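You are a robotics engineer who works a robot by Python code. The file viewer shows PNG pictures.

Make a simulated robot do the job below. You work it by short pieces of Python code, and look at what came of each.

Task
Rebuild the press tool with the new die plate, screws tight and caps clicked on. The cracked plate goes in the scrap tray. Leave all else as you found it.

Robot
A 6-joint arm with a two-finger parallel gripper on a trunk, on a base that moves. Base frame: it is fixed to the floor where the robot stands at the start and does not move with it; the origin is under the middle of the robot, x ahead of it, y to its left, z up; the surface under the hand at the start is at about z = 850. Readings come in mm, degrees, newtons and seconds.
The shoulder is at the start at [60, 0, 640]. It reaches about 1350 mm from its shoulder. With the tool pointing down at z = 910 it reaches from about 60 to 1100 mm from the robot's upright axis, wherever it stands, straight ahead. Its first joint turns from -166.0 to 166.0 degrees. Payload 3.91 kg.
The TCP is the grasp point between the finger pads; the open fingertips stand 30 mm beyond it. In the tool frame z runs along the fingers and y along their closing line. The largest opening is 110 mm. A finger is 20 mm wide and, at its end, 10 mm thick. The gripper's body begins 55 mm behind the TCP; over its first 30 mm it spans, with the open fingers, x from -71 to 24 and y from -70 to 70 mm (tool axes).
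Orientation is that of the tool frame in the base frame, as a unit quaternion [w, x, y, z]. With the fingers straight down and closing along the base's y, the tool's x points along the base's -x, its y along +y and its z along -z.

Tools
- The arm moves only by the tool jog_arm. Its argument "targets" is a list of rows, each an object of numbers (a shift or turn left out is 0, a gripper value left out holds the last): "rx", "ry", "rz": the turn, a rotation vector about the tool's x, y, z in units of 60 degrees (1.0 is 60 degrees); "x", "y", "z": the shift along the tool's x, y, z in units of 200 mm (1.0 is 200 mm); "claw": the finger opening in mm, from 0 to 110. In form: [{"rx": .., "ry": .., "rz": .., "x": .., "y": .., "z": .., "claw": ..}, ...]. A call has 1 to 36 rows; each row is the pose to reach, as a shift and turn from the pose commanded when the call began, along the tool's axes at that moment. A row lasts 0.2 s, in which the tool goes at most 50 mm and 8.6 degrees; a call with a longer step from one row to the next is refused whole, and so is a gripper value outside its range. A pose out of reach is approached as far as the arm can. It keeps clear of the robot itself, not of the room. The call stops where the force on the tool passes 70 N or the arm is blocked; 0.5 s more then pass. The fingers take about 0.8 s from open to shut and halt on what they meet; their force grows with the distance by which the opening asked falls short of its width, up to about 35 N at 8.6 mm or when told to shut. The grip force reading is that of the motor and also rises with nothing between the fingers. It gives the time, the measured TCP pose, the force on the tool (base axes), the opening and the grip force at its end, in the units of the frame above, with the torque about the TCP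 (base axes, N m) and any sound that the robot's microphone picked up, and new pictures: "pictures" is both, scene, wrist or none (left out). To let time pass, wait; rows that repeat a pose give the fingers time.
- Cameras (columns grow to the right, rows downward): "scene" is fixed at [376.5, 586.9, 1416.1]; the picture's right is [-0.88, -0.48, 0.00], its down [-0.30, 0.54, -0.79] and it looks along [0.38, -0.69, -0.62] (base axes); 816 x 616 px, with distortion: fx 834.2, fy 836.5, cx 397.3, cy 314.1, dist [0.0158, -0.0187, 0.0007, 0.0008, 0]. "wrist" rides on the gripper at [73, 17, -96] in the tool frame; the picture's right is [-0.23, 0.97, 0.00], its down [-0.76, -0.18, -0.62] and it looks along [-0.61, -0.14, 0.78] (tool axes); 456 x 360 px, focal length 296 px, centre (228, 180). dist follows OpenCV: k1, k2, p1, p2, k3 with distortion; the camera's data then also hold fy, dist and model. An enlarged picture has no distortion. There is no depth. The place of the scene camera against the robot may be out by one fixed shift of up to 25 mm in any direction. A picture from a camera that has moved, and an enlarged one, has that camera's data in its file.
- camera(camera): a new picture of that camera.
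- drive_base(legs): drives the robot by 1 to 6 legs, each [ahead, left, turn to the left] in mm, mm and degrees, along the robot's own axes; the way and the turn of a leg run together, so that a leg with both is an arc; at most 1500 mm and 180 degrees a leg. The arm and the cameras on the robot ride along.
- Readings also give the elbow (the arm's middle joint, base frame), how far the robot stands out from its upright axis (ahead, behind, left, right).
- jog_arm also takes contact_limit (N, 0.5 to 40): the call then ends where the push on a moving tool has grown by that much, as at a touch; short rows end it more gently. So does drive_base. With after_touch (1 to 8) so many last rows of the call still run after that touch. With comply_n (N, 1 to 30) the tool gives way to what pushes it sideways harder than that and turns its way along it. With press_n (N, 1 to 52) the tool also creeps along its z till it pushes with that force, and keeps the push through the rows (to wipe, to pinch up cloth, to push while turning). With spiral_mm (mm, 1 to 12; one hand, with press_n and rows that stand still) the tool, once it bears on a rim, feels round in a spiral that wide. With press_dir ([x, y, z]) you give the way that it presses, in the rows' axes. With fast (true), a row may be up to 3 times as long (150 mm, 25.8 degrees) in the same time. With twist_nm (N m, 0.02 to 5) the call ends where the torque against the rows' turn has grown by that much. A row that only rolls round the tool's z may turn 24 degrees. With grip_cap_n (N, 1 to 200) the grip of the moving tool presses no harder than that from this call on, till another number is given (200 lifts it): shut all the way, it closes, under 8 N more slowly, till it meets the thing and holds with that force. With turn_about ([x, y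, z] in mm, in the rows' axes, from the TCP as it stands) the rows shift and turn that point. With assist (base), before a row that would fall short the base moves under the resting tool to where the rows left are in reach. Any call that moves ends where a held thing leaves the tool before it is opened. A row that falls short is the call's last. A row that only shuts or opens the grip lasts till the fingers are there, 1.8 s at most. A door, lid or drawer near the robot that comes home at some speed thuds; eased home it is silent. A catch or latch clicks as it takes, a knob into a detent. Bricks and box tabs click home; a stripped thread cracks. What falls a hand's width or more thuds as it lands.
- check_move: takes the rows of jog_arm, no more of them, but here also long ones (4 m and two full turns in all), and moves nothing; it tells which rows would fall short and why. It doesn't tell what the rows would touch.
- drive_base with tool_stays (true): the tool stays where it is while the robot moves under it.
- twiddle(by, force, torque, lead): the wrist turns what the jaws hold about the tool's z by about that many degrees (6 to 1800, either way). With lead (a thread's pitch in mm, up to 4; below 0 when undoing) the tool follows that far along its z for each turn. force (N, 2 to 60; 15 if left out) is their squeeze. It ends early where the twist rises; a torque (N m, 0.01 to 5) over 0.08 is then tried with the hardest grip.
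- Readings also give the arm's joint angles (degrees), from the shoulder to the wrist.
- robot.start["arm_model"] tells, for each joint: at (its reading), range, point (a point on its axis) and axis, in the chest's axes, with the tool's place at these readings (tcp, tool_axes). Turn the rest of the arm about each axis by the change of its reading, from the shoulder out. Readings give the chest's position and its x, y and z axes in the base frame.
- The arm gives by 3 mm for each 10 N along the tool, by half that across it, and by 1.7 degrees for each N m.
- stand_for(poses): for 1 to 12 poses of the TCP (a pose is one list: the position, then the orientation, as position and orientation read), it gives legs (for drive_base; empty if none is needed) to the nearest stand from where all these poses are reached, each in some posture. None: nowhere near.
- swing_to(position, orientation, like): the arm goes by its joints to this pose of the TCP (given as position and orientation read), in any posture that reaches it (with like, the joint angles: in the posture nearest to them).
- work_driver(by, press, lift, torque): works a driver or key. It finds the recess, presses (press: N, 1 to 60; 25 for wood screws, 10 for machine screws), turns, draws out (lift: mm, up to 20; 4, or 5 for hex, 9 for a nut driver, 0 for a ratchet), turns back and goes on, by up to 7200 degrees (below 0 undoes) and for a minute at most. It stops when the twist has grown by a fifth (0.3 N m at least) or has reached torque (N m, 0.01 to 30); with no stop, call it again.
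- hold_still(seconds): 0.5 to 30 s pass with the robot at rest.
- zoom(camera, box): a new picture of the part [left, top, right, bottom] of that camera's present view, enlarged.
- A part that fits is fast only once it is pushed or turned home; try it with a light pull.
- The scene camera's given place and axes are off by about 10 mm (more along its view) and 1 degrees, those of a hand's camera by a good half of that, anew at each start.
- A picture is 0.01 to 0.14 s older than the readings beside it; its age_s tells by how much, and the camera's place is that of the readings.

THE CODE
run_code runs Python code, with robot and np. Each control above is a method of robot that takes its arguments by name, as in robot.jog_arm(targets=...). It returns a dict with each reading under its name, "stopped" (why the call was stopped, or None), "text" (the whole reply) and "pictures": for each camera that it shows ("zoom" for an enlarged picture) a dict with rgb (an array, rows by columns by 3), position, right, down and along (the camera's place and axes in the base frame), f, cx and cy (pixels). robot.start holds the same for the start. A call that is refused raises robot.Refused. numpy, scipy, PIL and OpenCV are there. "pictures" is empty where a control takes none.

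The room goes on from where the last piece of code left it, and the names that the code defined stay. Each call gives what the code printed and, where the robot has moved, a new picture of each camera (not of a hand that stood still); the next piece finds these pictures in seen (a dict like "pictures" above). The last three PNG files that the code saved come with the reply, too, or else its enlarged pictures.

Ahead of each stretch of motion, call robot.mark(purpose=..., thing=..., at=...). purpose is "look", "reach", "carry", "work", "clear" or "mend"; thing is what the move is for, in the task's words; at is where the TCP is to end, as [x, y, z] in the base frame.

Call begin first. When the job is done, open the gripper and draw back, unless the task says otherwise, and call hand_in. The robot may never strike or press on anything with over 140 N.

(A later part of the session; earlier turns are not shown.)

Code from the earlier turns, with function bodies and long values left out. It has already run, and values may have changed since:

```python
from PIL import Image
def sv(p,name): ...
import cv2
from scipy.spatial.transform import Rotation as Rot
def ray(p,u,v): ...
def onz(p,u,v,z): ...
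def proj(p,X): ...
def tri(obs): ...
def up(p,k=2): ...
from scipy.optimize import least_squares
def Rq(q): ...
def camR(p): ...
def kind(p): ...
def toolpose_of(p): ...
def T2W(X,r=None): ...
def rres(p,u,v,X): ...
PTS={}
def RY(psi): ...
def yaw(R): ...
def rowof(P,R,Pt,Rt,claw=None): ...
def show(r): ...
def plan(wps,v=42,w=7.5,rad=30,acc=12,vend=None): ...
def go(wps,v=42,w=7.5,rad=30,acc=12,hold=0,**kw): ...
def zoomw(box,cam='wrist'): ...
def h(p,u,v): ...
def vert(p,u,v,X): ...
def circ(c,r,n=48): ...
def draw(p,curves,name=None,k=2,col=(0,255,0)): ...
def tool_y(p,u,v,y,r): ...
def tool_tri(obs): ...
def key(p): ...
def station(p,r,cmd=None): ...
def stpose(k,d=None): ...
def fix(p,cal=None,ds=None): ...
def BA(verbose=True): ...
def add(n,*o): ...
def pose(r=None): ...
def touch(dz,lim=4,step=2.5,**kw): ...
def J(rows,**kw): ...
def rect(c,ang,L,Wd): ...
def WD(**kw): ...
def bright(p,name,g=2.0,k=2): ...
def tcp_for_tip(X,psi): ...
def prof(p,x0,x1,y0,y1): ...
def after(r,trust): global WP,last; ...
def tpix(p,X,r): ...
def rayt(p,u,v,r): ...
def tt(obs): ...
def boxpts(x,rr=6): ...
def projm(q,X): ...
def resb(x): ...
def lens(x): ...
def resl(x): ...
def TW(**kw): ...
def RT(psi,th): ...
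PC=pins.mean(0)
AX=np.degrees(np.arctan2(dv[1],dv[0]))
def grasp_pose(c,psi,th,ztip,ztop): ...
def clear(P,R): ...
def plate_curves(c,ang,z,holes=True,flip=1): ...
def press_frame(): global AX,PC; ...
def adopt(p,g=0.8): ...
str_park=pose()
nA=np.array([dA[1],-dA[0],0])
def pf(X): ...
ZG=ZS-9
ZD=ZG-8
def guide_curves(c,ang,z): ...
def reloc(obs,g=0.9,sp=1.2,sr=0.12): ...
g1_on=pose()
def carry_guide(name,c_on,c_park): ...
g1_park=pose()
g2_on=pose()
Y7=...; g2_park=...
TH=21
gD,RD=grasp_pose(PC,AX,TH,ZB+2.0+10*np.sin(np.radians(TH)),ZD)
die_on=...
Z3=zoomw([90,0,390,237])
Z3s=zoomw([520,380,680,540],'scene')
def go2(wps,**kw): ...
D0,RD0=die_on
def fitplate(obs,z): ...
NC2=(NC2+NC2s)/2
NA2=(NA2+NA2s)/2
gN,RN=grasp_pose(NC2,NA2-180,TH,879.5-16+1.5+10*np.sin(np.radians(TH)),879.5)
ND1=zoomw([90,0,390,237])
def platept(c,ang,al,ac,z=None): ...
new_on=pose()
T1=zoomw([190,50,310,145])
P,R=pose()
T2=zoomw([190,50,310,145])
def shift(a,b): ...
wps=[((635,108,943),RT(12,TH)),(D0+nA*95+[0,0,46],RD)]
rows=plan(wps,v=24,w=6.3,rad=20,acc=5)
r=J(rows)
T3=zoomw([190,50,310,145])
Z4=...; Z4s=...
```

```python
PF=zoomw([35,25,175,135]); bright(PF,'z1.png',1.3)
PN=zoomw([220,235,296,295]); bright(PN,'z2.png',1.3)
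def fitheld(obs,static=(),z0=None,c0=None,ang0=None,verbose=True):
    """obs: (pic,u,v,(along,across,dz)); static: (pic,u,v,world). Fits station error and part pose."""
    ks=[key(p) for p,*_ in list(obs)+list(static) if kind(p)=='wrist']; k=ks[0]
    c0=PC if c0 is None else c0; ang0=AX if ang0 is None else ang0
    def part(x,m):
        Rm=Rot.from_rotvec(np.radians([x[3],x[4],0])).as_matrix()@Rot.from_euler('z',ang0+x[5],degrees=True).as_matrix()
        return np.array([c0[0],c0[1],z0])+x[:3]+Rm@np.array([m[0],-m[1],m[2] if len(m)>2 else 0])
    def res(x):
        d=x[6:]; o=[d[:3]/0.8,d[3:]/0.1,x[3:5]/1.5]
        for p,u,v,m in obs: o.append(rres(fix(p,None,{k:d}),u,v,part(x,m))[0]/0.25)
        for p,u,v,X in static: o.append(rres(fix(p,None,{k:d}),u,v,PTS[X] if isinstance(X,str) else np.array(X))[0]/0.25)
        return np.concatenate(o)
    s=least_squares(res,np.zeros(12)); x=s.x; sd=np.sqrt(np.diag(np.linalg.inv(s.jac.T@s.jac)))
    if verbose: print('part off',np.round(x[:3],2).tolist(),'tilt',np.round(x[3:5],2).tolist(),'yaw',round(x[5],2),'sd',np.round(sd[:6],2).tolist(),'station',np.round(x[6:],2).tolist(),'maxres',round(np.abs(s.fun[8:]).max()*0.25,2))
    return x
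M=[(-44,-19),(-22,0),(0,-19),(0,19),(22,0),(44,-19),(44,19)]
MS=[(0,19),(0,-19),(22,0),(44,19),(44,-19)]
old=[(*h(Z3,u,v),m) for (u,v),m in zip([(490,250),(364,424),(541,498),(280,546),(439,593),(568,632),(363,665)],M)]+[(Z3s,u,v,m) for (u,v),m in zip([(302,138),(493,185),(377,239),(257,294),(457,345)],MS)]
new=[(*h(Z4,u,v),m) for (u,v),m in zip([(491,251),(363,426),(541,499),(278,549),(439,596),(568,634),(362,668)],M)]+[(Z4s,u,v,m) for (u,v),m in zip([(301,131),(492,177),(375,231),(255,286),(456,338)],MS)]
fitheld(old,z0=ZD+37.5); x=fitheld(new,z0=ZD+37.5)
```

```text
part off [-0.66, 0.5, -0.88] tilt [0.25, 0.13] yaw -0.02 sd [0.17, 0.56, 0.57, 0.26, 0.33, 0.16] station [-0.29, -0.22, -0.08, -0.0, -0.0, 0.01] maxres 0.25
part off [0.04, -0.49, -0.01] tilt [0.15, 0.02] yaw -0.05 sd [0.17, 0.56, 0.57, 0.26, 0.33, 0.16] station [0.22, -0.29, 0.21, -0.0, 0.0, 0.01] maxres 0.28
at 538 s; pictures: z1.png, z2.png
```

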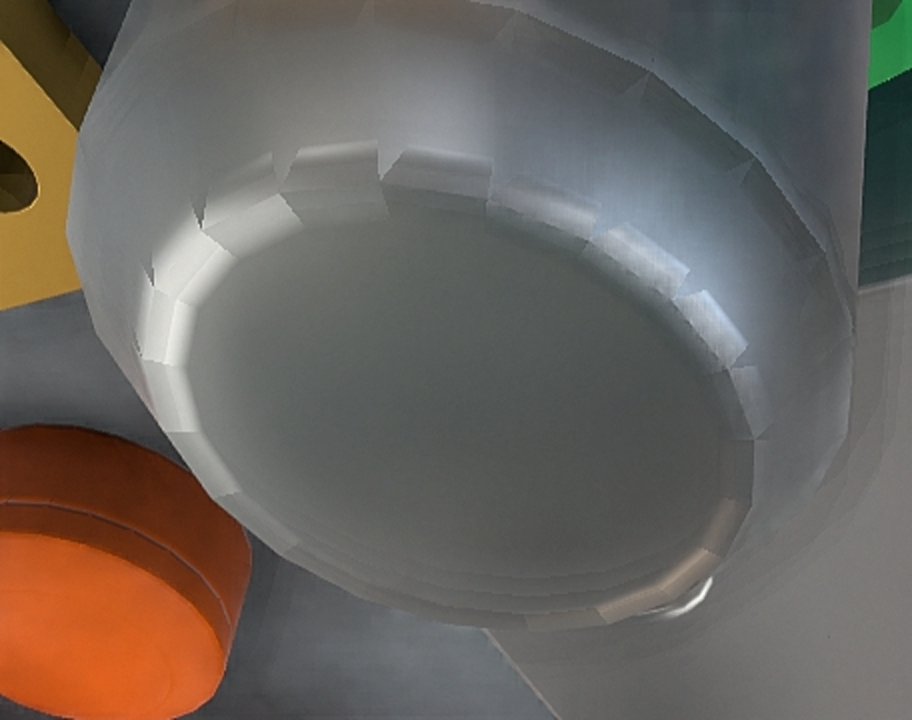

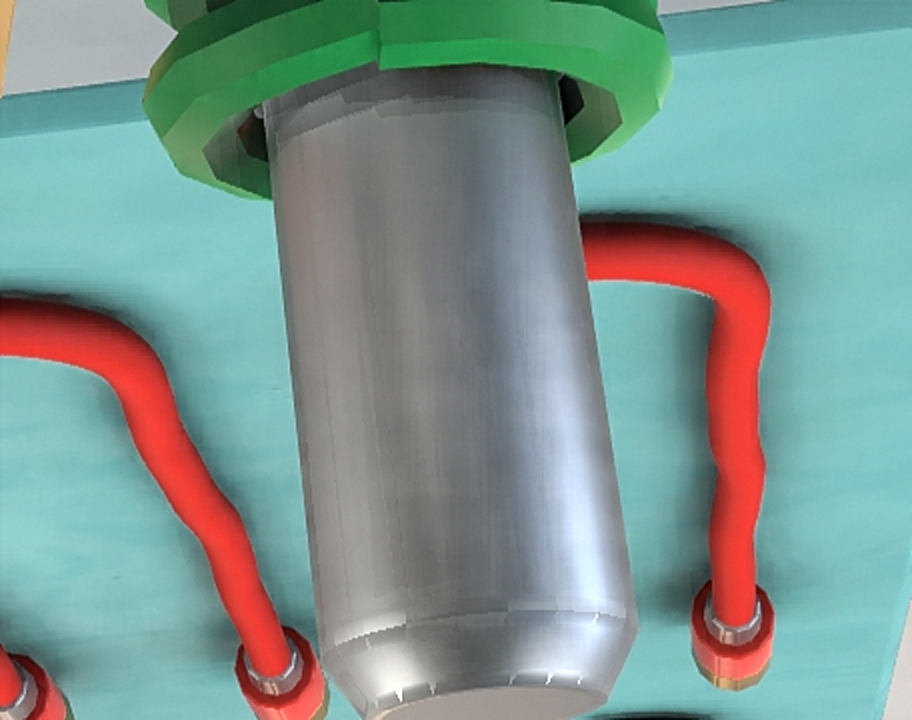

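```python
P,R=pose(); z_h=P[2]
r=J([rowof(P,R,P+[-0.2,0.6,-z],R) for z in (1.5,3.5,5.5,7.5,9.5,12,15,19,23,27,31,34,36,38,40,42)],contact_limit=9)
print('went down',z_h-pose()[0][2])
Z5=zoomw([90,0,390,237]); bright(Z5,'z1.png',1.4)
Z5s=zoomw([520,380,680,540],'scene'); bright(Z5s,'z2.png',1.5,1)
```

```text
t 542.4 P [470.9 130.8 906.6] yaw 98.0 tilt [-2.9 20.5] F [1.2, -0.6, -5.6] T [-0.03, -0.05, 0.0] open 55.9 grip 34.4 stop stopped in row 16: the force on the tool changed by as much as was asked; the commanded pose now lies on the row's line, as far along as the tool got
    joints allow a turn about the tool's z of: [270.0, -70.0]
    cmd [470.8 131.3 906.7] yaw 98.0
went down 38.40660572347326
at 542 s; pictures: scene, wrist, z1.png, z2.png
```

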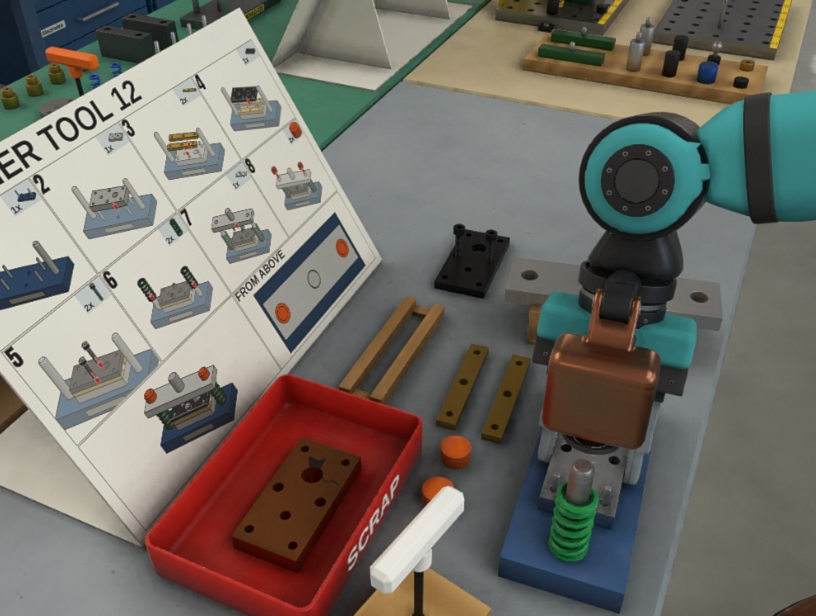

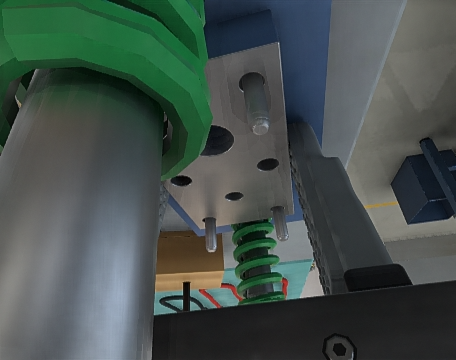

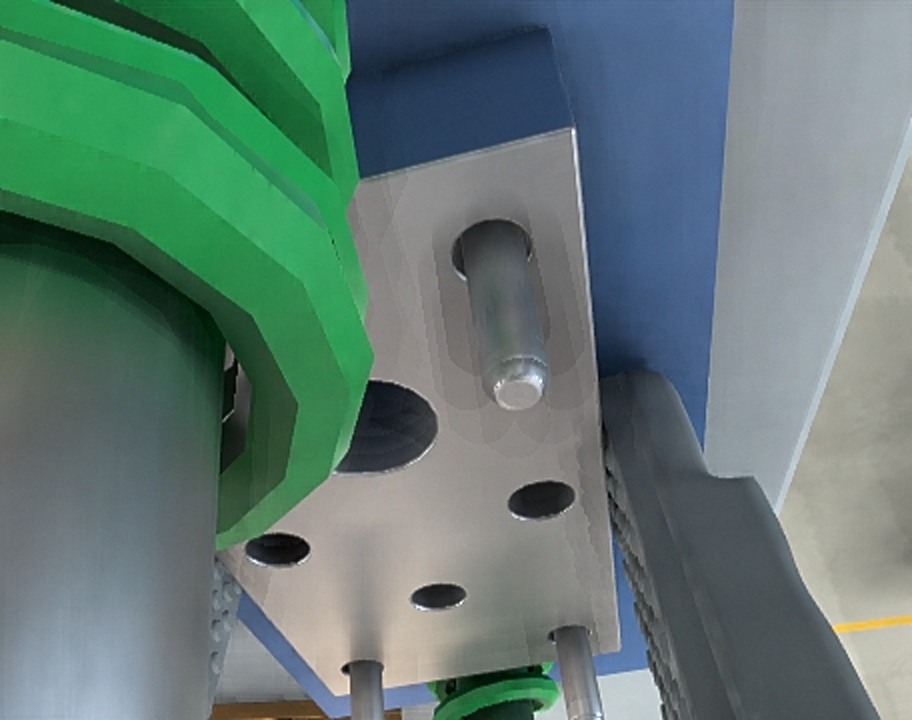

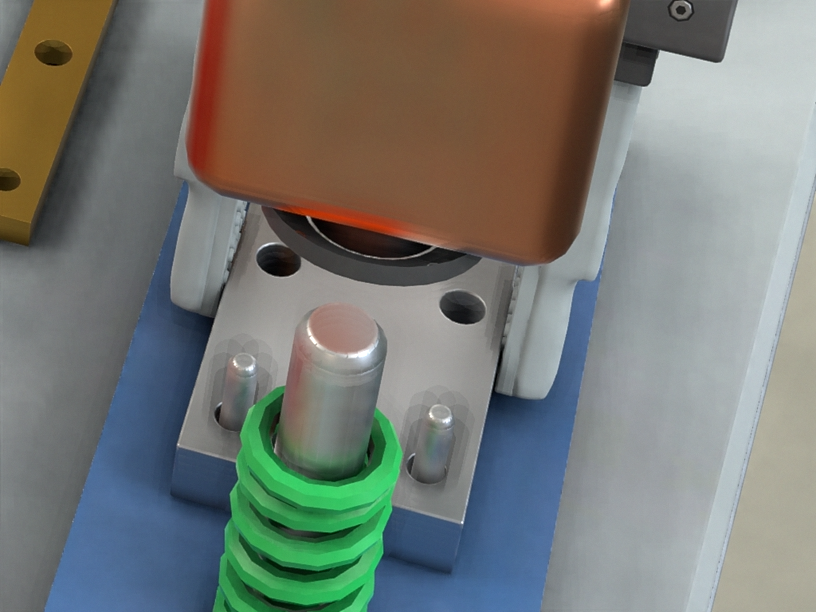

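```python
robot.mark(purpose='clear',thing='new die plate',at=list(pose()[0]+[0,0,60]))
P,R=pose(); Pn=P-0.5*nA+[0,0,0.2]
J([rowof(P,R,Pn,R),rowof(P,R,Pn,R,68),rowof(P,R,Pn+[0,0,1],R,68)])
G2,RG2p=g2_park
robot.mark(purpose='reach',thing='second guide',at=list(G2))
P,R=pose()
go([(P+[0,0,62],R),(P+nA*40+[0,0,72],RT(AX,17),30),(G2+[0,0,75],RG2p),(G2+[0,0,16],RG2p)],rad=22,v=32)
Y1=zoomw([110,0,390,240]); gc2=np.array([565,73,857.5]); im=draw(Y1,guide_curves(gc2,AX,857.5)); Image.fromarray(np.clip(im*1.3,0,255).astype(np.uint8)).save('z1.png')
Sd=zoomw([530,370,660,540],'scene'); bright(Sd,'z2.png',1.3,1)
```

```text
t 543.6 P [470.  131.1 908.4] yaw 98.0 tilt [-2.9 20.5] F [0.5, -0.7, 0.3] T [0.03, -0.01, 0.01] open 68.0 grip 0.1 stop None
    joints allow a turn about the tool's z of: [270.0, -70.0]
    meas-cmd [-0.2 -0.6  0.2] [0.11, 0.08, -0.08]
    cmd [470.3 131.1 907.9] yaw 98.0
t 546.2 P [566.4  64.1 899.4] yaw 98.0 tilt [-1.5 10.8] F [-0.5, 0.5, -0.5] T [0.02, -0.01, -0.05] open 29.9 grip 0.2 stop None
    joints allow a turn about the tool's z of: [270.0, -70.0]
    meas-cmd [-0.3 -0.6  0.7] [-0.05, -0.13, -0.0]
    cmd [566.4  64.8 897.7] yaw 98.0
at 546 s; pictures: scene, wrist, z1.png, z2.png
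```

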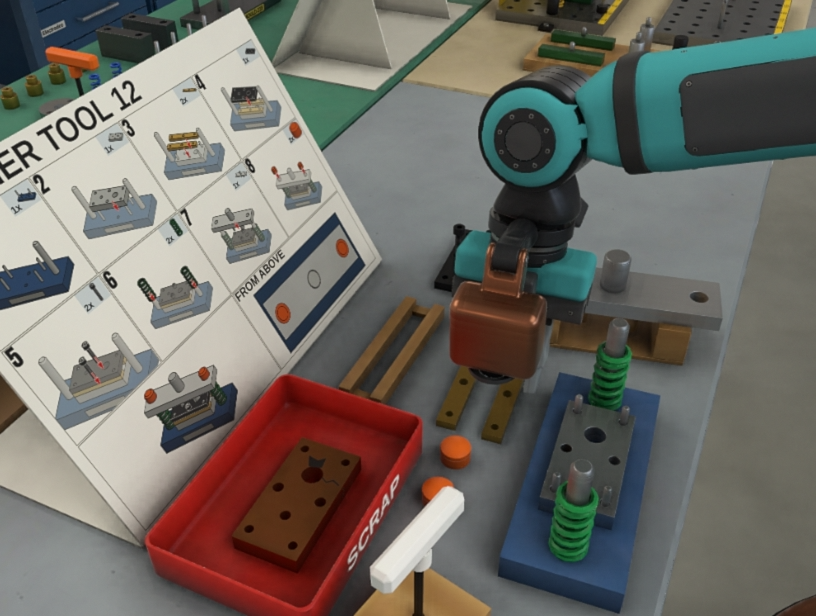

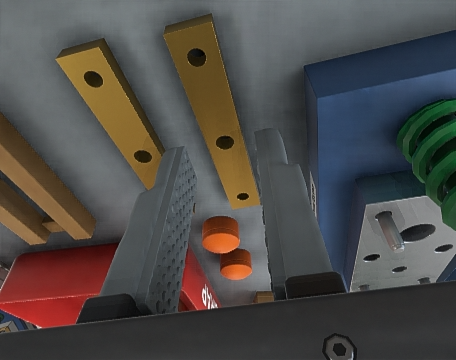

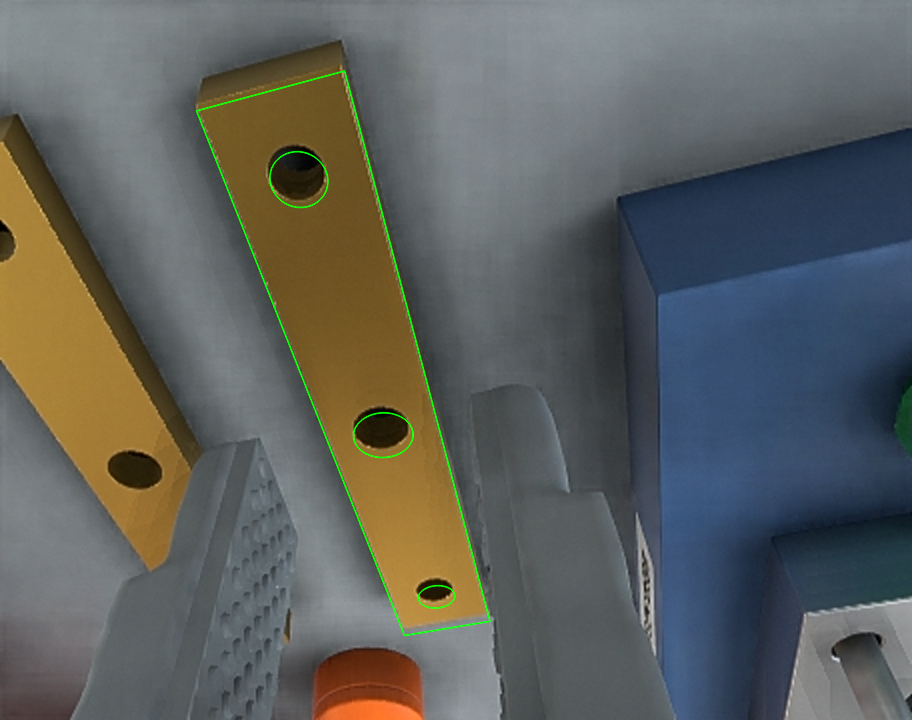

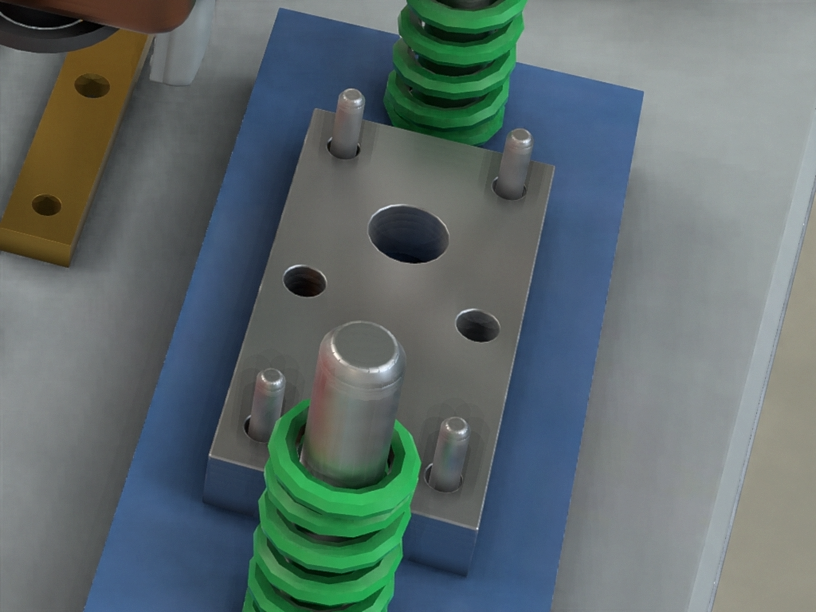

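```python
P,R=pose()
r=J([rowof(P,R,[G2[0],G2[1]-0.3,z],R,27) for z in (894,890,887,884.5,882.5,881,879.5,878)],contact_limit=2.5)
P,R=pose()
J([rowof(P,R,P+[0,0,0.5],R,0)])
g2_pick=pose(); T1=zoomw([150,40,280,200])
robot.mark(purpose='carry',thing='second guide',at=list(g2_on[0]))
go([(g2_pick[0]+[0,0,45],None)],v=10,acc=4)
Y8=zoomw([110,0,390,240]); Image.fromarray(np.hstack([Y7['rgb'],Y8['rgb']])).save('z1.png')
```

```text
t 548.3 P [568.   64.4 880.9] yaw 98.0 tilt [-1.6 10.9] F [0.6, 1.3, 0.0] T [0.03, -0.01, -0.01] open 26.9 grip 0.0 stop stopped in row 8: the force on the tool changed by as much as was asked; the commanded pose now lies on the row's line, as far along as the tool got
    joints allow a turn about the tool's z of: [270.0, -70.0]
    cmd [566.5  64.7 881.2] yaw 98.0
t 548.9 P [567.5  64.7 880.9] yaw 98.0 tilt [-1.6 10.9] F [-0.2, -0.7, 0.2] T [0.0, 0.0, 0.01] open 17.8 grip 35.2 stop None
    joints allow a turn about the tool's z of: [270.0, -70.0]
    meas-cmd [ 0.3 -0.4 -0.5] [0.04, 0.0, -0.06]
    cmd [566.6  64.5 881.6] yaw 98.0
t 550.7 P [566.3  63.6 928. ] yaw 98.0 tilt [-1.6 10.9] F [0.9, -0.4, -1.2] T [0.01, -0.01, 0.01] open 17.8 grip 34.8 stop None
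    joints allow a turn about the tool's z of: [270.0, -70.0]
    meas-cmd [ 0.2 -1.1  0.9] [0.01, -0.01, 0.01]
    cmd [566.7  64.2 926.8] yaw 98.0
at 551 s; pictures: scene, wrist, z1.png
```

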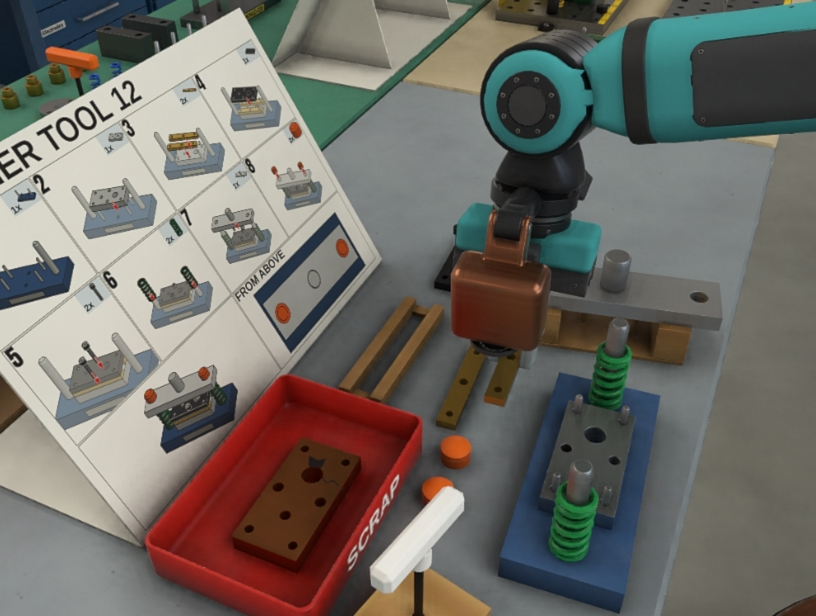

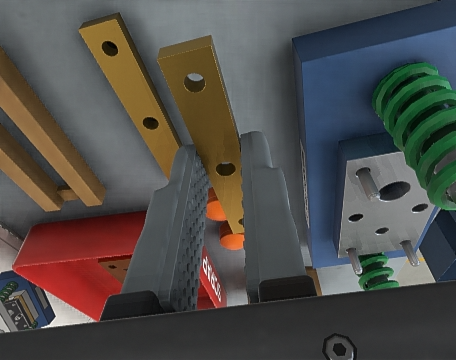

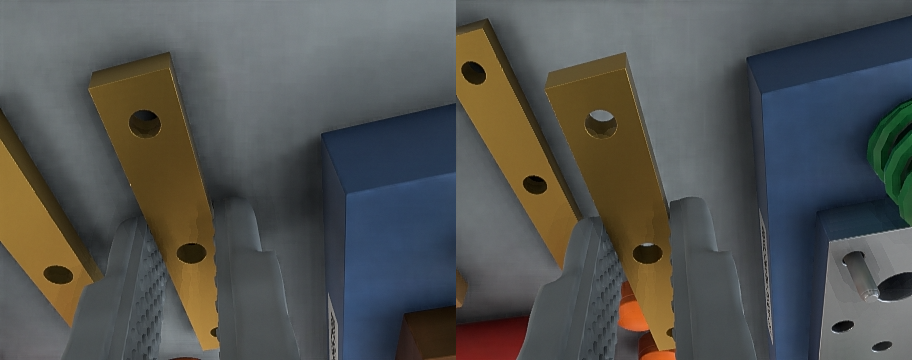

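```python
A0,RA=g2_on
go([(A0+nA*85+[0,0,34],RA),(A0+[0,0,34],RA),(A0+[0,0,22],RA)],v=26,acc=7,rad=22)
Y9=zoomw([80,0,384,240]); bright(Y9,'z1.png',1.3)
Y9s=zoomw([520,380,680,540],'scene'); bright(Y9s,'z2.png',1.5,1)
```

```text
t 553.3 P [453.4 128.5 944.2] yaw 98.0 tilt [-1.6 10.9] F [-0.4, 0.1, -0.9] T [-0.03, 0.02, 0.0] open 17.8 grip 35.3 stop None
    joints allow a turn about the tool's z of: [260.0, -80.0]
    meas-cmd [-0.2  1.1  0.1] [0.03, 0.04, -0.05]
    cmd [453.  128.  944.1] yaw 98.0
at 553 s; pictures: scene, wrist, z1.png, z2.png
```

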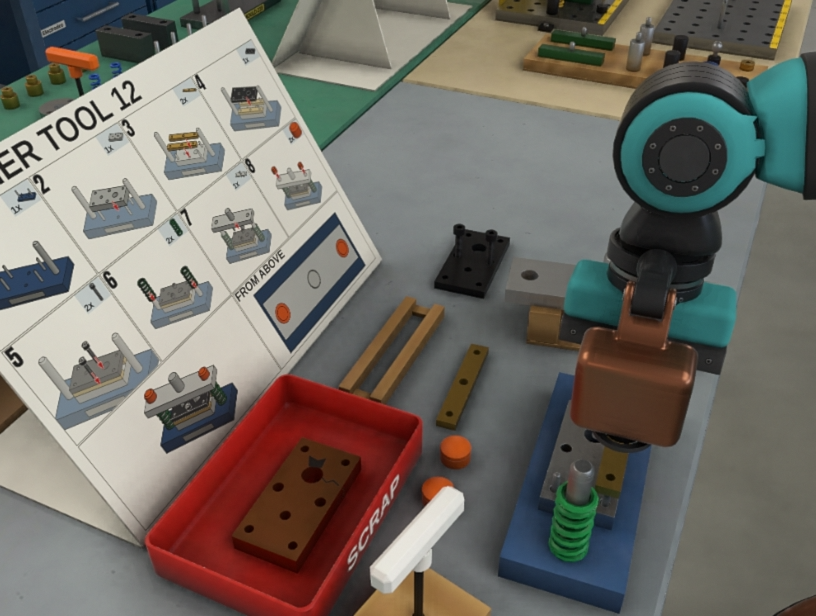

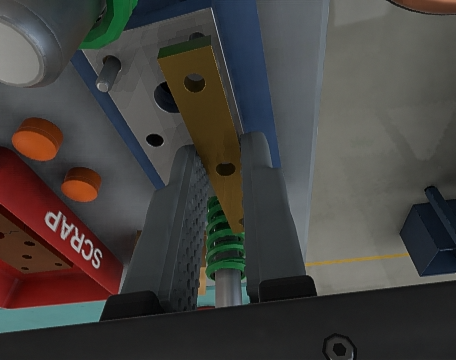

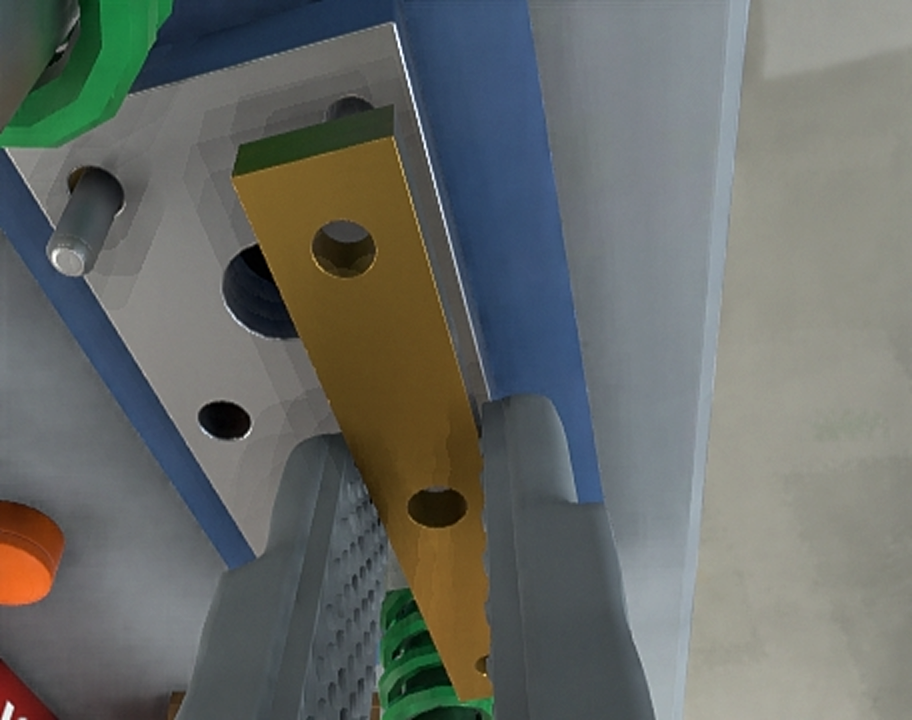

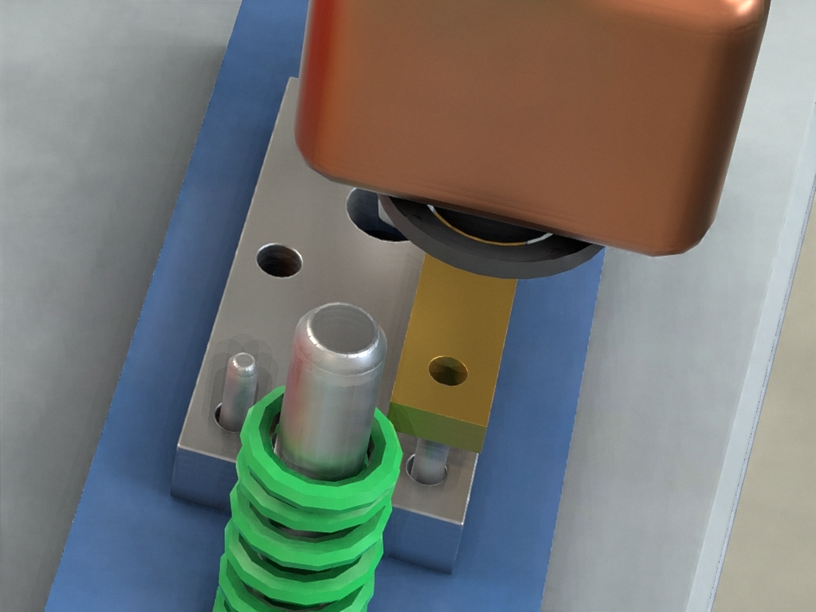

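```python
obs=[(*h(Y9,344,249),(-44,0)),(*h(Y9,437,507),(0,0)),(*h(Y9,233,178),(-54.8,8.8)),(*h(Y9,394,137),(-54.8,-8.8)),(*h(Y9,459,700),(54.8,8.8)),(Y9s,448,371,(44,0)),(Y9s,391,402,(54.8,8.8)),(Y9s,487,428,(54.8,-8.8))]
x=fitheld(obs,[(*h(Y9,69,260),'pin_f+')],z0=ZG+22,c0=PC-19*nA)
def seat(x,depth,lim=6,zs=None):
    P,R=pose(); z_h=P[2]; Rn=Rot.from_euler('z',-x[5],degrees=True).as_matrix()@R if abs(x[5])>0.15 else R
    zs=zs or [z for z in (1.5,3.5,5.5,7.5,9.5,12,15,18,20,22,24,26,28) if z<=depth+6]
    r=J([rowof(P,R,P+[-x[0],-x[1],-z],Rn) for z in zs],contact_limit=lim)
    dn=z_h-pose()[0][2]; print('went down',dn); return dn
dn=seat(x,22)
Y10=zoomw([80,0,384,240]); bright(Y10,'z1.png',1.3)
```

```text
part off [0.08, 0.64, -0.68] tilt [-0.09, -0.28] yaw 0.02 sd [0.18, 0.3, 0.32, 0.42, 1.03, 0.16] station [-0.29, -0.32, 0.22, -0.02, -0.01, 0.05] maxres 0.25
t 556.5 P [455.3 127.8 922.1] yaw 98.0 tilt [-1.6 10.9] F [-0.5, 0.9, 0.2] T [0.03, -0.04, 0.0] open 17.8 grip 35.0 stop stopped in row 13: the force on the tool changed by as much as was asked; the commanded pose now lies on the row's line, as far along as the tool got
    joints allow a turn about the tool's z of: [260.0, -80.0]
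    cmd [452.9 127.3 922. ] yaw 98.0
went down 22.123864846873175
at 556 s; pictures: scene, wrist, z1.png
```

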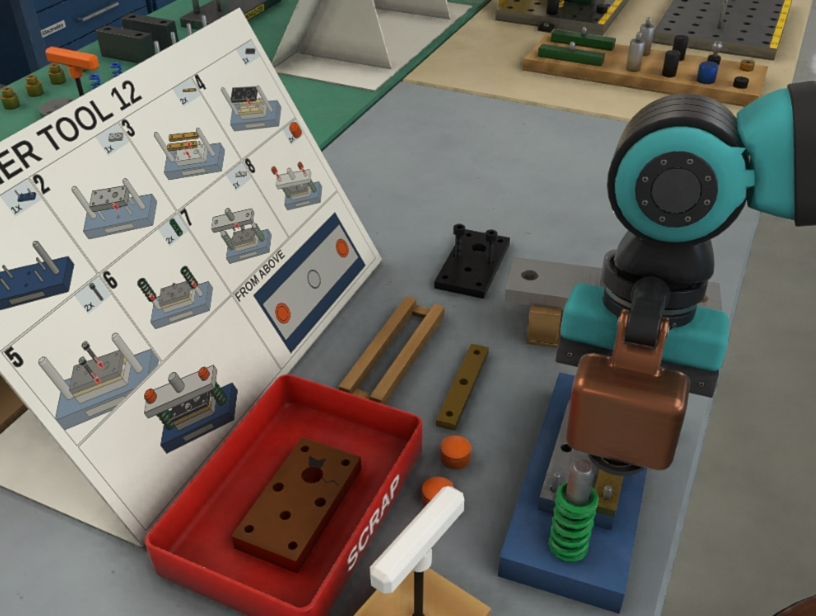

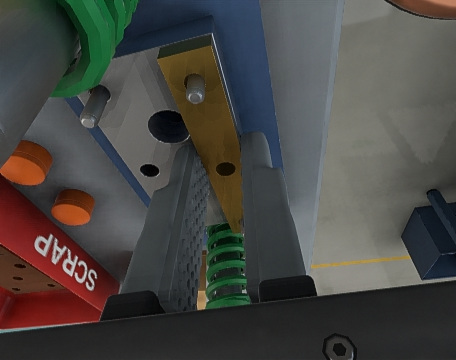

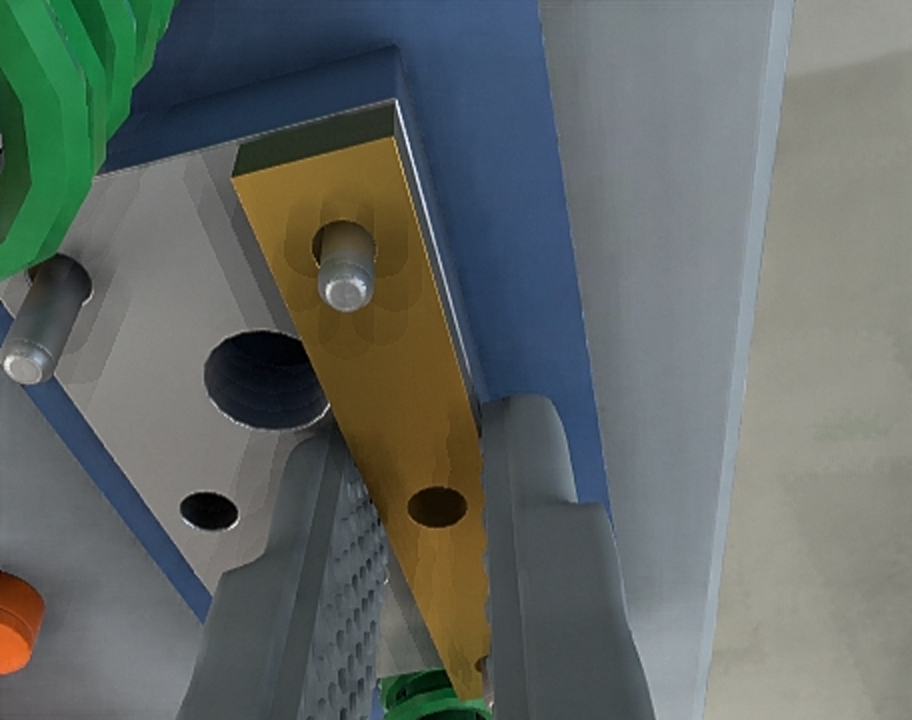

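```python
robot.mark(purpose='clear',thing='second guide',at=list(pose()[0]+[0,0,40]))
P,R=pose(); J([rowof(P,R,P+[0,0,0.3],R,27)])
G1,RG1p=g1_park
robot.mark(purpose='reach',thing='first guide',at=list(G1))
P,R=pose()
go([(P+[0,0,42],R),(P+nA*90+[0,0,45],RG1p),(G1+[0,0,55],RG1p),(G1+[0,0,16],RG1p)],rad=22,v=32)
Y1=zoomw([110,0,390,240]); gc1=np.array([608,78,857.5]); im=draw(Y1,guide_curves(gc1,AX,857.5)); Image.fromarray(np.clip(im*1.3,0,255).astype(np.uint8)).save('z1.png')
```

```text
t 557.0 P [455.3 127.4 922.1] yaw 98.0 tilt [-1.7 11. ] F [-0.3, 0.2, -0.1] T [-0.02, -0.05, 0.0] open 26.7 grip 0.0 stop None
    joints allow a turn about the tool's z of: [260.0, -80.0]
    meas-cmd [ 0.9  0.3 -0.3] [0.05, 0.06, 0.0]
    cmd [453.2 127.4 922.2] yaw 98.0
t 559.7 P [609.8  73.8 898.9] yaw 98.0 tilt [-1.8 12.9] F [-0.4, -0.3, 0.6] T [-0.01, 0.04, -0.01] open 26.7 grip 0.1 stop None
    joints allow a turn about the tool's z of: [270.0, -70.0]
    meas-cmd [ 0.5 -0.2  0.7] [0.02, 0.01, -0.04]
    cmd [608.7  73.1 897.9] yaw 98.0
at 560 s; pictures: scene, wrist, z1.png
```

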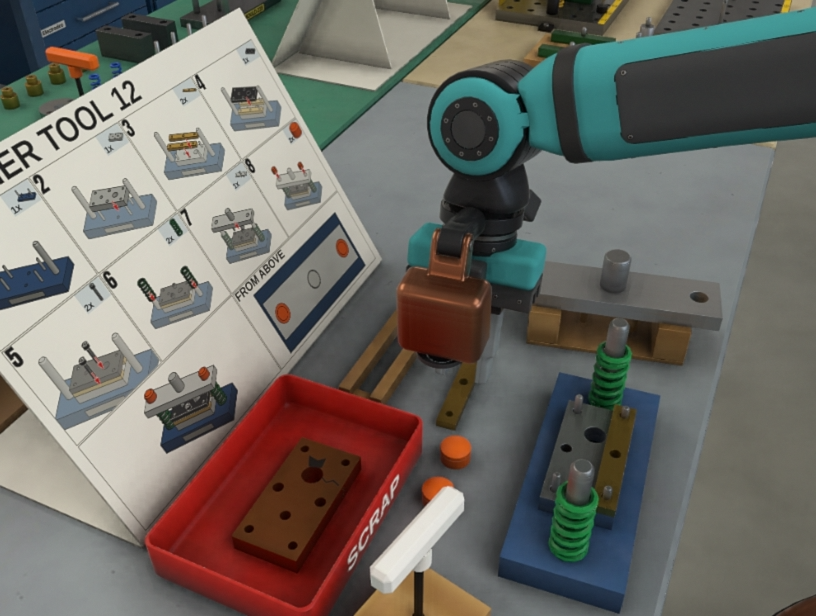

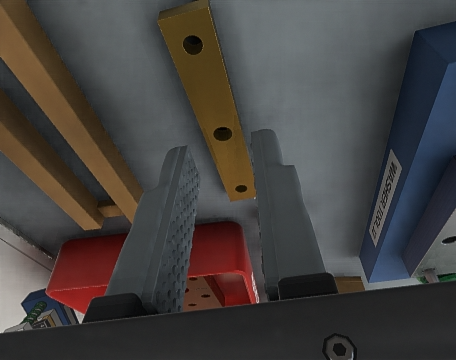

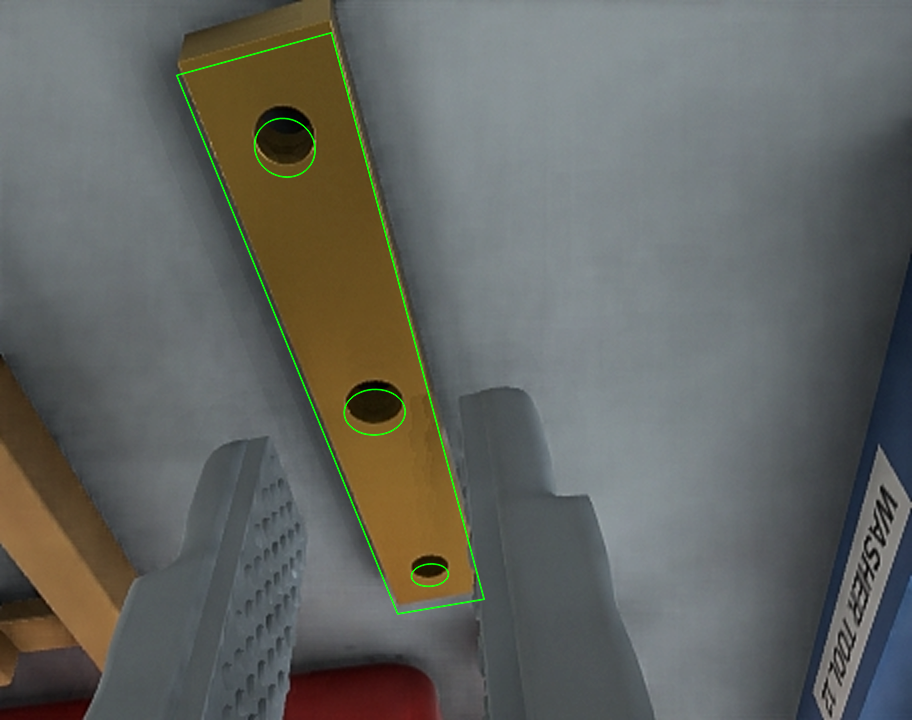

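```python
P,R=pose()
r=J([rowof(P,R,[G1[0],G1[1]-0.6,z],R,27) for z in (894,890,887,884.5,882.5,881,879.5,878)],contact_limit=2.5)
P,R=pose()
J([rowof(P,R,P+[0,0,0.5],R,0)])
g1_pick=pose()
robot.mark(purpose='carry',thing='first guide',at=list(g1_on[0]))
r=go([(g1_pick[0]+[0,0,45],None)],v=10,acc=4)
if r['stopped'] is None and r['opening']>16:
    A0,RA=g1_on
    go([(A0+nA*60+[0,0,34],RA),(A0+[0,0,34],RA),(A0+[0,0,22],RA)],v=26,acc=7,rad=22)
    Y9=zoomw([110,0,414,240]); bright(Y9,'z1.png',1.3)
    Y9s=zoomw([520,380,680,540],'scene'); bright(Y9s,'z2.png',1.5,1)
```

```text
t 561.8 P [608.4  72.6 881.2] yaw 97.9 tilt [-1.7 12.8] F [-0.1, 0.6, 1.4] T [0.03, -0.03, -0.04] open 26.6 grip 0.2 stop stopped in row 8: the force on the tool changed by as much as was asked; the commanded pose now lies on the row's line, as far along as the tool got
    joints allow a turn about the tool's z of: [270.0, -70.0]
    cmd [608.6  72.6 881.2] yaw 98.0
t 562.4 P [609.1  73.5 882.3] yaw 97.9 tilt [-1.9 12.8] F [-0.2, 0.8, -0.7] T [-0.02, 0.03, -0.01] open 17.7 grip 35.6 stop None
    joints allow a turn about the tool's z of: [270.0, -70.0]
    meas-cmd [-0.3  1.   0.2] [-0.04, 0.1, -0.07]
    cmd [608.5  72.9 881.8] yaw 98.0
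t 564.3 P [609.2  73.8 927.5] yaw 97.9 tilt [-1.9 12.8] F [0.5, 0.0, -0.4] T [0.01, -0.05, 0.02] open 17.7 grip 34.9 stop None
    joints allow a turn about the tool's z of: [270.0, -70.0]
    meas-cmd [0.4 0.3 0.3] [0.01, 0.1, -0.05]
    cmd [608.6  73.  926.9] yaw 98.0
t 566.7 P [490.3 135.2 944.8] yaw 97.9 tilt [-1.9 12.8] F [-0.2, -0.3, -0.6] T [-0.03, 0.02, 0.01] open 17.7 grip 35.4 stop None
    joints allow a turn about the tool's z of: [260.0, -80.0]
    meas-cmd [-0.1 -1.  -0.8] [-0.03, 0.08, -0.08]
    cmd [489.8 136.  944.5] yaw 98.0
at 567 s; pictures: scene, wrist, z1.png, z2.png
```

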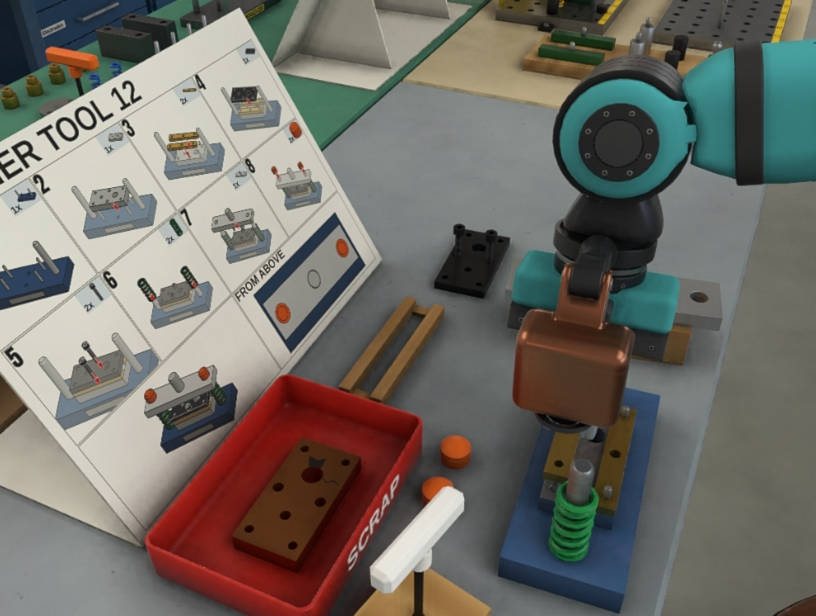

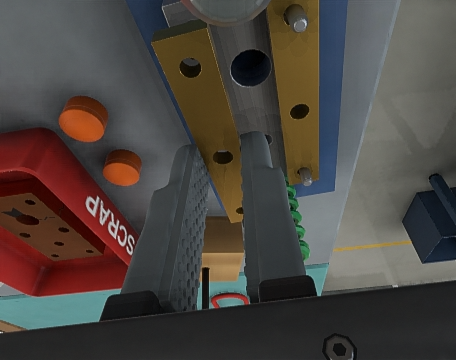

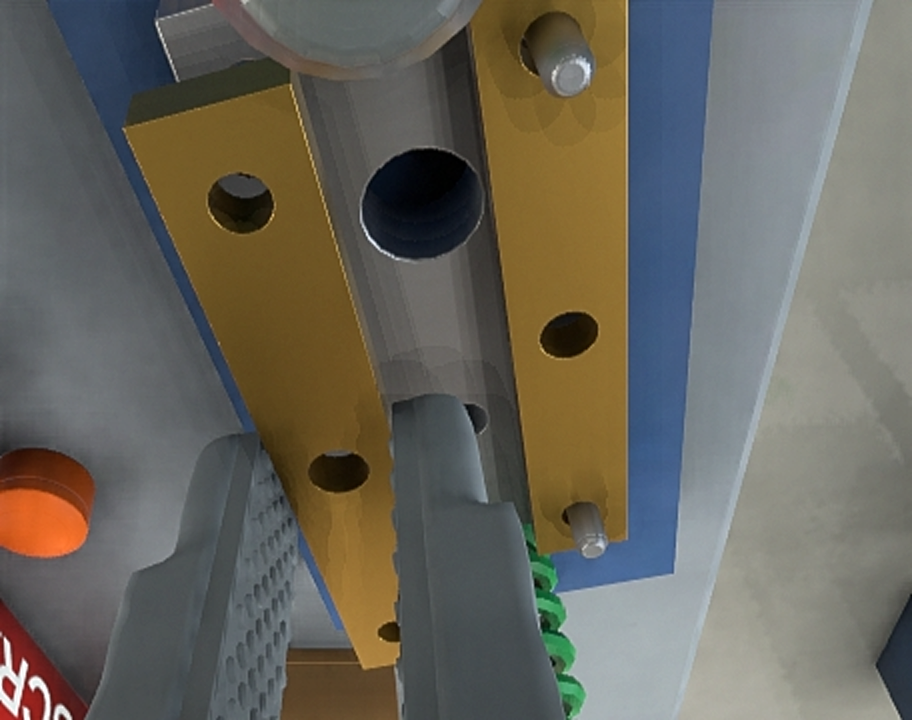

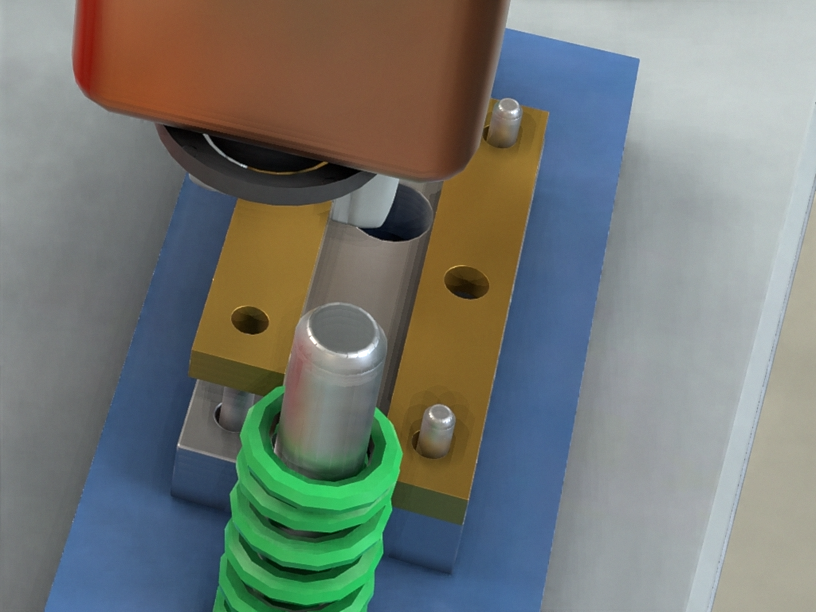

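```python
obs=[(*h(Y9,241,203),(-44,0)),(*h(Y9,339,471),(0,0)),(*h(Y9,124,128),(-54.8,8.8)),(*h(Y9,291,83),(-54.8,-8.8)),(*h(Y9,363,669),(54.8,8.8)),(Y9s,250,319,(44,0)),(Y9s,192,349,(54.8,8.8))]
x=fitheld(obs,[(*h(Y9,571,77),'pin_f-'),(*h(Y9,594,548),'pin_n-')],z0=ZG+22,c0=PC+19*nA)
x[0]+=0.2
dn=seat(x,22)
Y10=zoomw([110,0,414,240]); bright(Y10,'z1.png',1.3)
bright(zoomw([520,380,680,540],'scene'),'z2.png',1.5,1)
```

```text
part off [0.07, -0.55, -1.98] tilt [0.1, 0.0] yaw -0.01 sd [0.17, 0.25, 0.31, 0.4, 1.23, 0.17] station [0.01, 0.13, 0.58, 0.02, 0.01, -0.01] maxres 0.26
t 569.5 P [491.  137.1 925.9] yaw 97.8 tilt [-1.8 12.7] F [0.7, -0.5, 1.3] T [-0.08, -0.08, -0.02] open 17.7 grip 35.5 stop stopped in row 12: the force on the tool changed by as much as was asked; the commanded pose now lies on the row's line, as far along as the tool got
    joints allow a turn about the tool's z of: [260.0, -80.0]
    cmd [489.6 136.5 925. ] yaw 98.0
went down 19.51424643144071
at 570 s; pictures: scene, wrist, z1.png, z2.png
```

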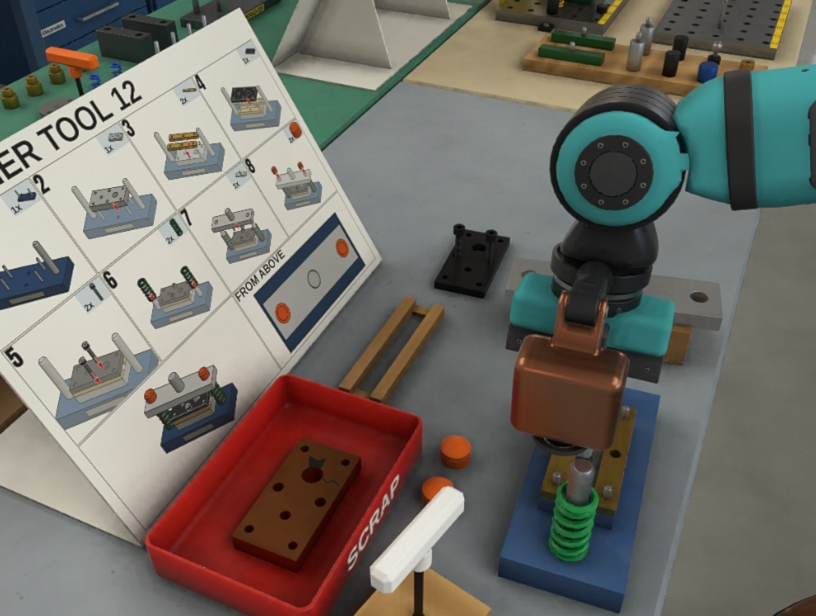

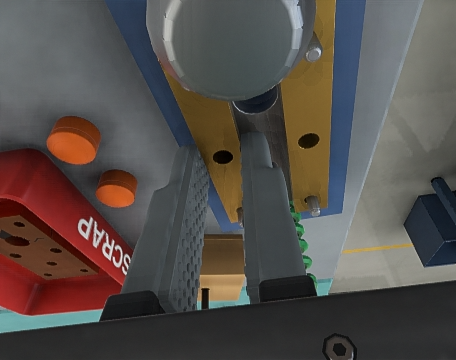

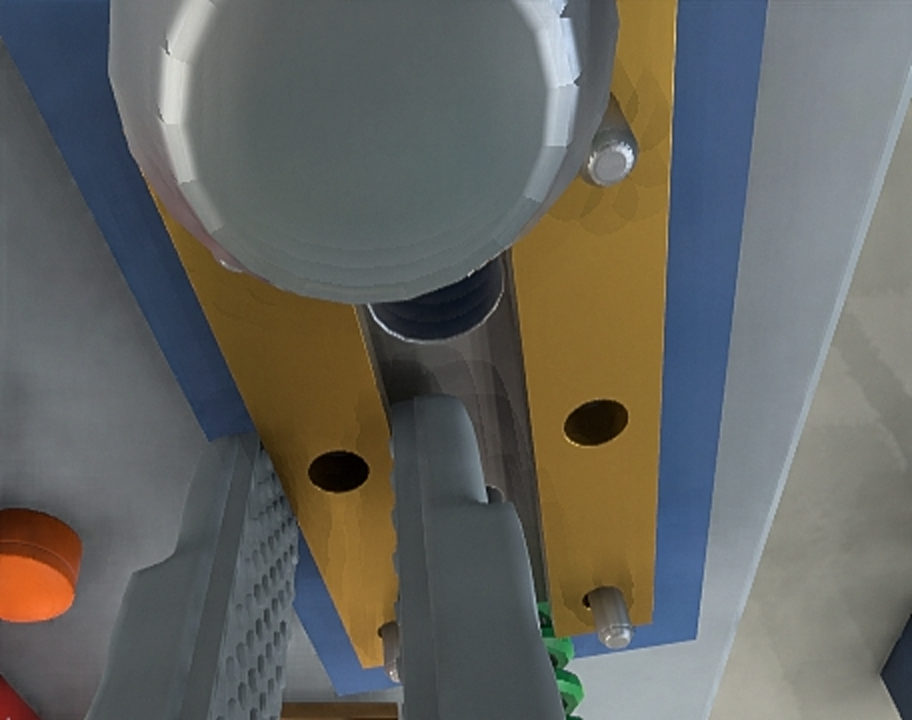

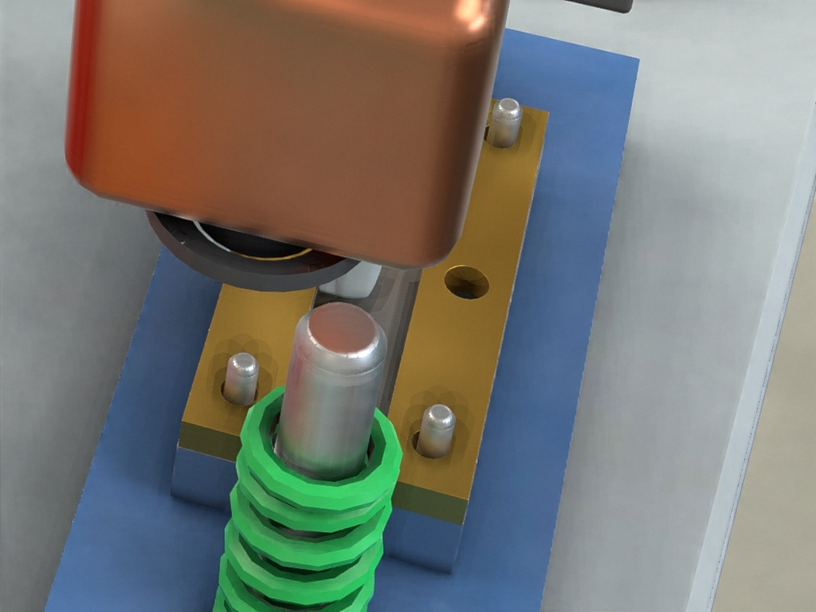

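```python
robot.mark(purpose='clear',thing='first guide',at=list(pose()[0]+[0,0,40]))
P,R=pose(); J([rowof(P,R,P+[0,0,0.2],R,26)])
SC=np.array([682.0,-108.3,858.5]); gS2,RS2=grasp_pose(SC,AX,10,858.5-5.9,858.5); print(gS2,str_park[0])
robot.mark(purpose='reach',thing='stripper plate',at=list(gS2))
P,R=pose()
go([(P+[0,0,42],R),(P+nA*90+[0,0,50],RS2,74),(gS2+[0,0,85],RS2),(gS2+[0,0,26],RS2)],rad=28,v=36)
U7=zoomw([90,0,394,240]); im=draw(U7,plate_curves(SC,AX,858.5)); Image.fromarray(np.clip(im*1.8,0,255).astype(np.uint8)).save('z1.png')
Sg3=zoomw([530,370,660,540],'scene'); bright(Sg3,'z2.png',1.4,1)
```

```text
t 570.2 P [488.4 137.5 924.2] yaw 98.0 tilt [-1.4 13.1] F [0.6, -0.8, -0.4] T [-0.01, -0.01, -0.02] open 25.8 grip 0.0 stop None
    joints allow a turn about the tool's z of: [260.0, -80.0]
    meas-cmd [-1.1  0.8 -1.2] [0.24, -0.39, 0.02]
    cmd [489.2 136.8 924.8] yaw 98.0
[ 682.5 -112.   882.1] [ 680.8 -112.5  882. ]
t 573.9 P [ 684.9 -112.   908.6] yaw 98.1 tilt [-1.3  9.9] F [-0.7, 0.6, -0.6] T [-0.02, -0.01, -0.02] open 74.1 grip 0.1 stop None
    joints allow a turn about the tool's z of: [280.0, -50.0]
    meas-cmd [ 2.1  0.  -0.1] [-0.0, -0.08, -0.01]
    cmd [ 683.2 -111.9  908.1] yaw 98.0
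at 574 s; pictures: scene, wrist, z1.png, z2.png
```

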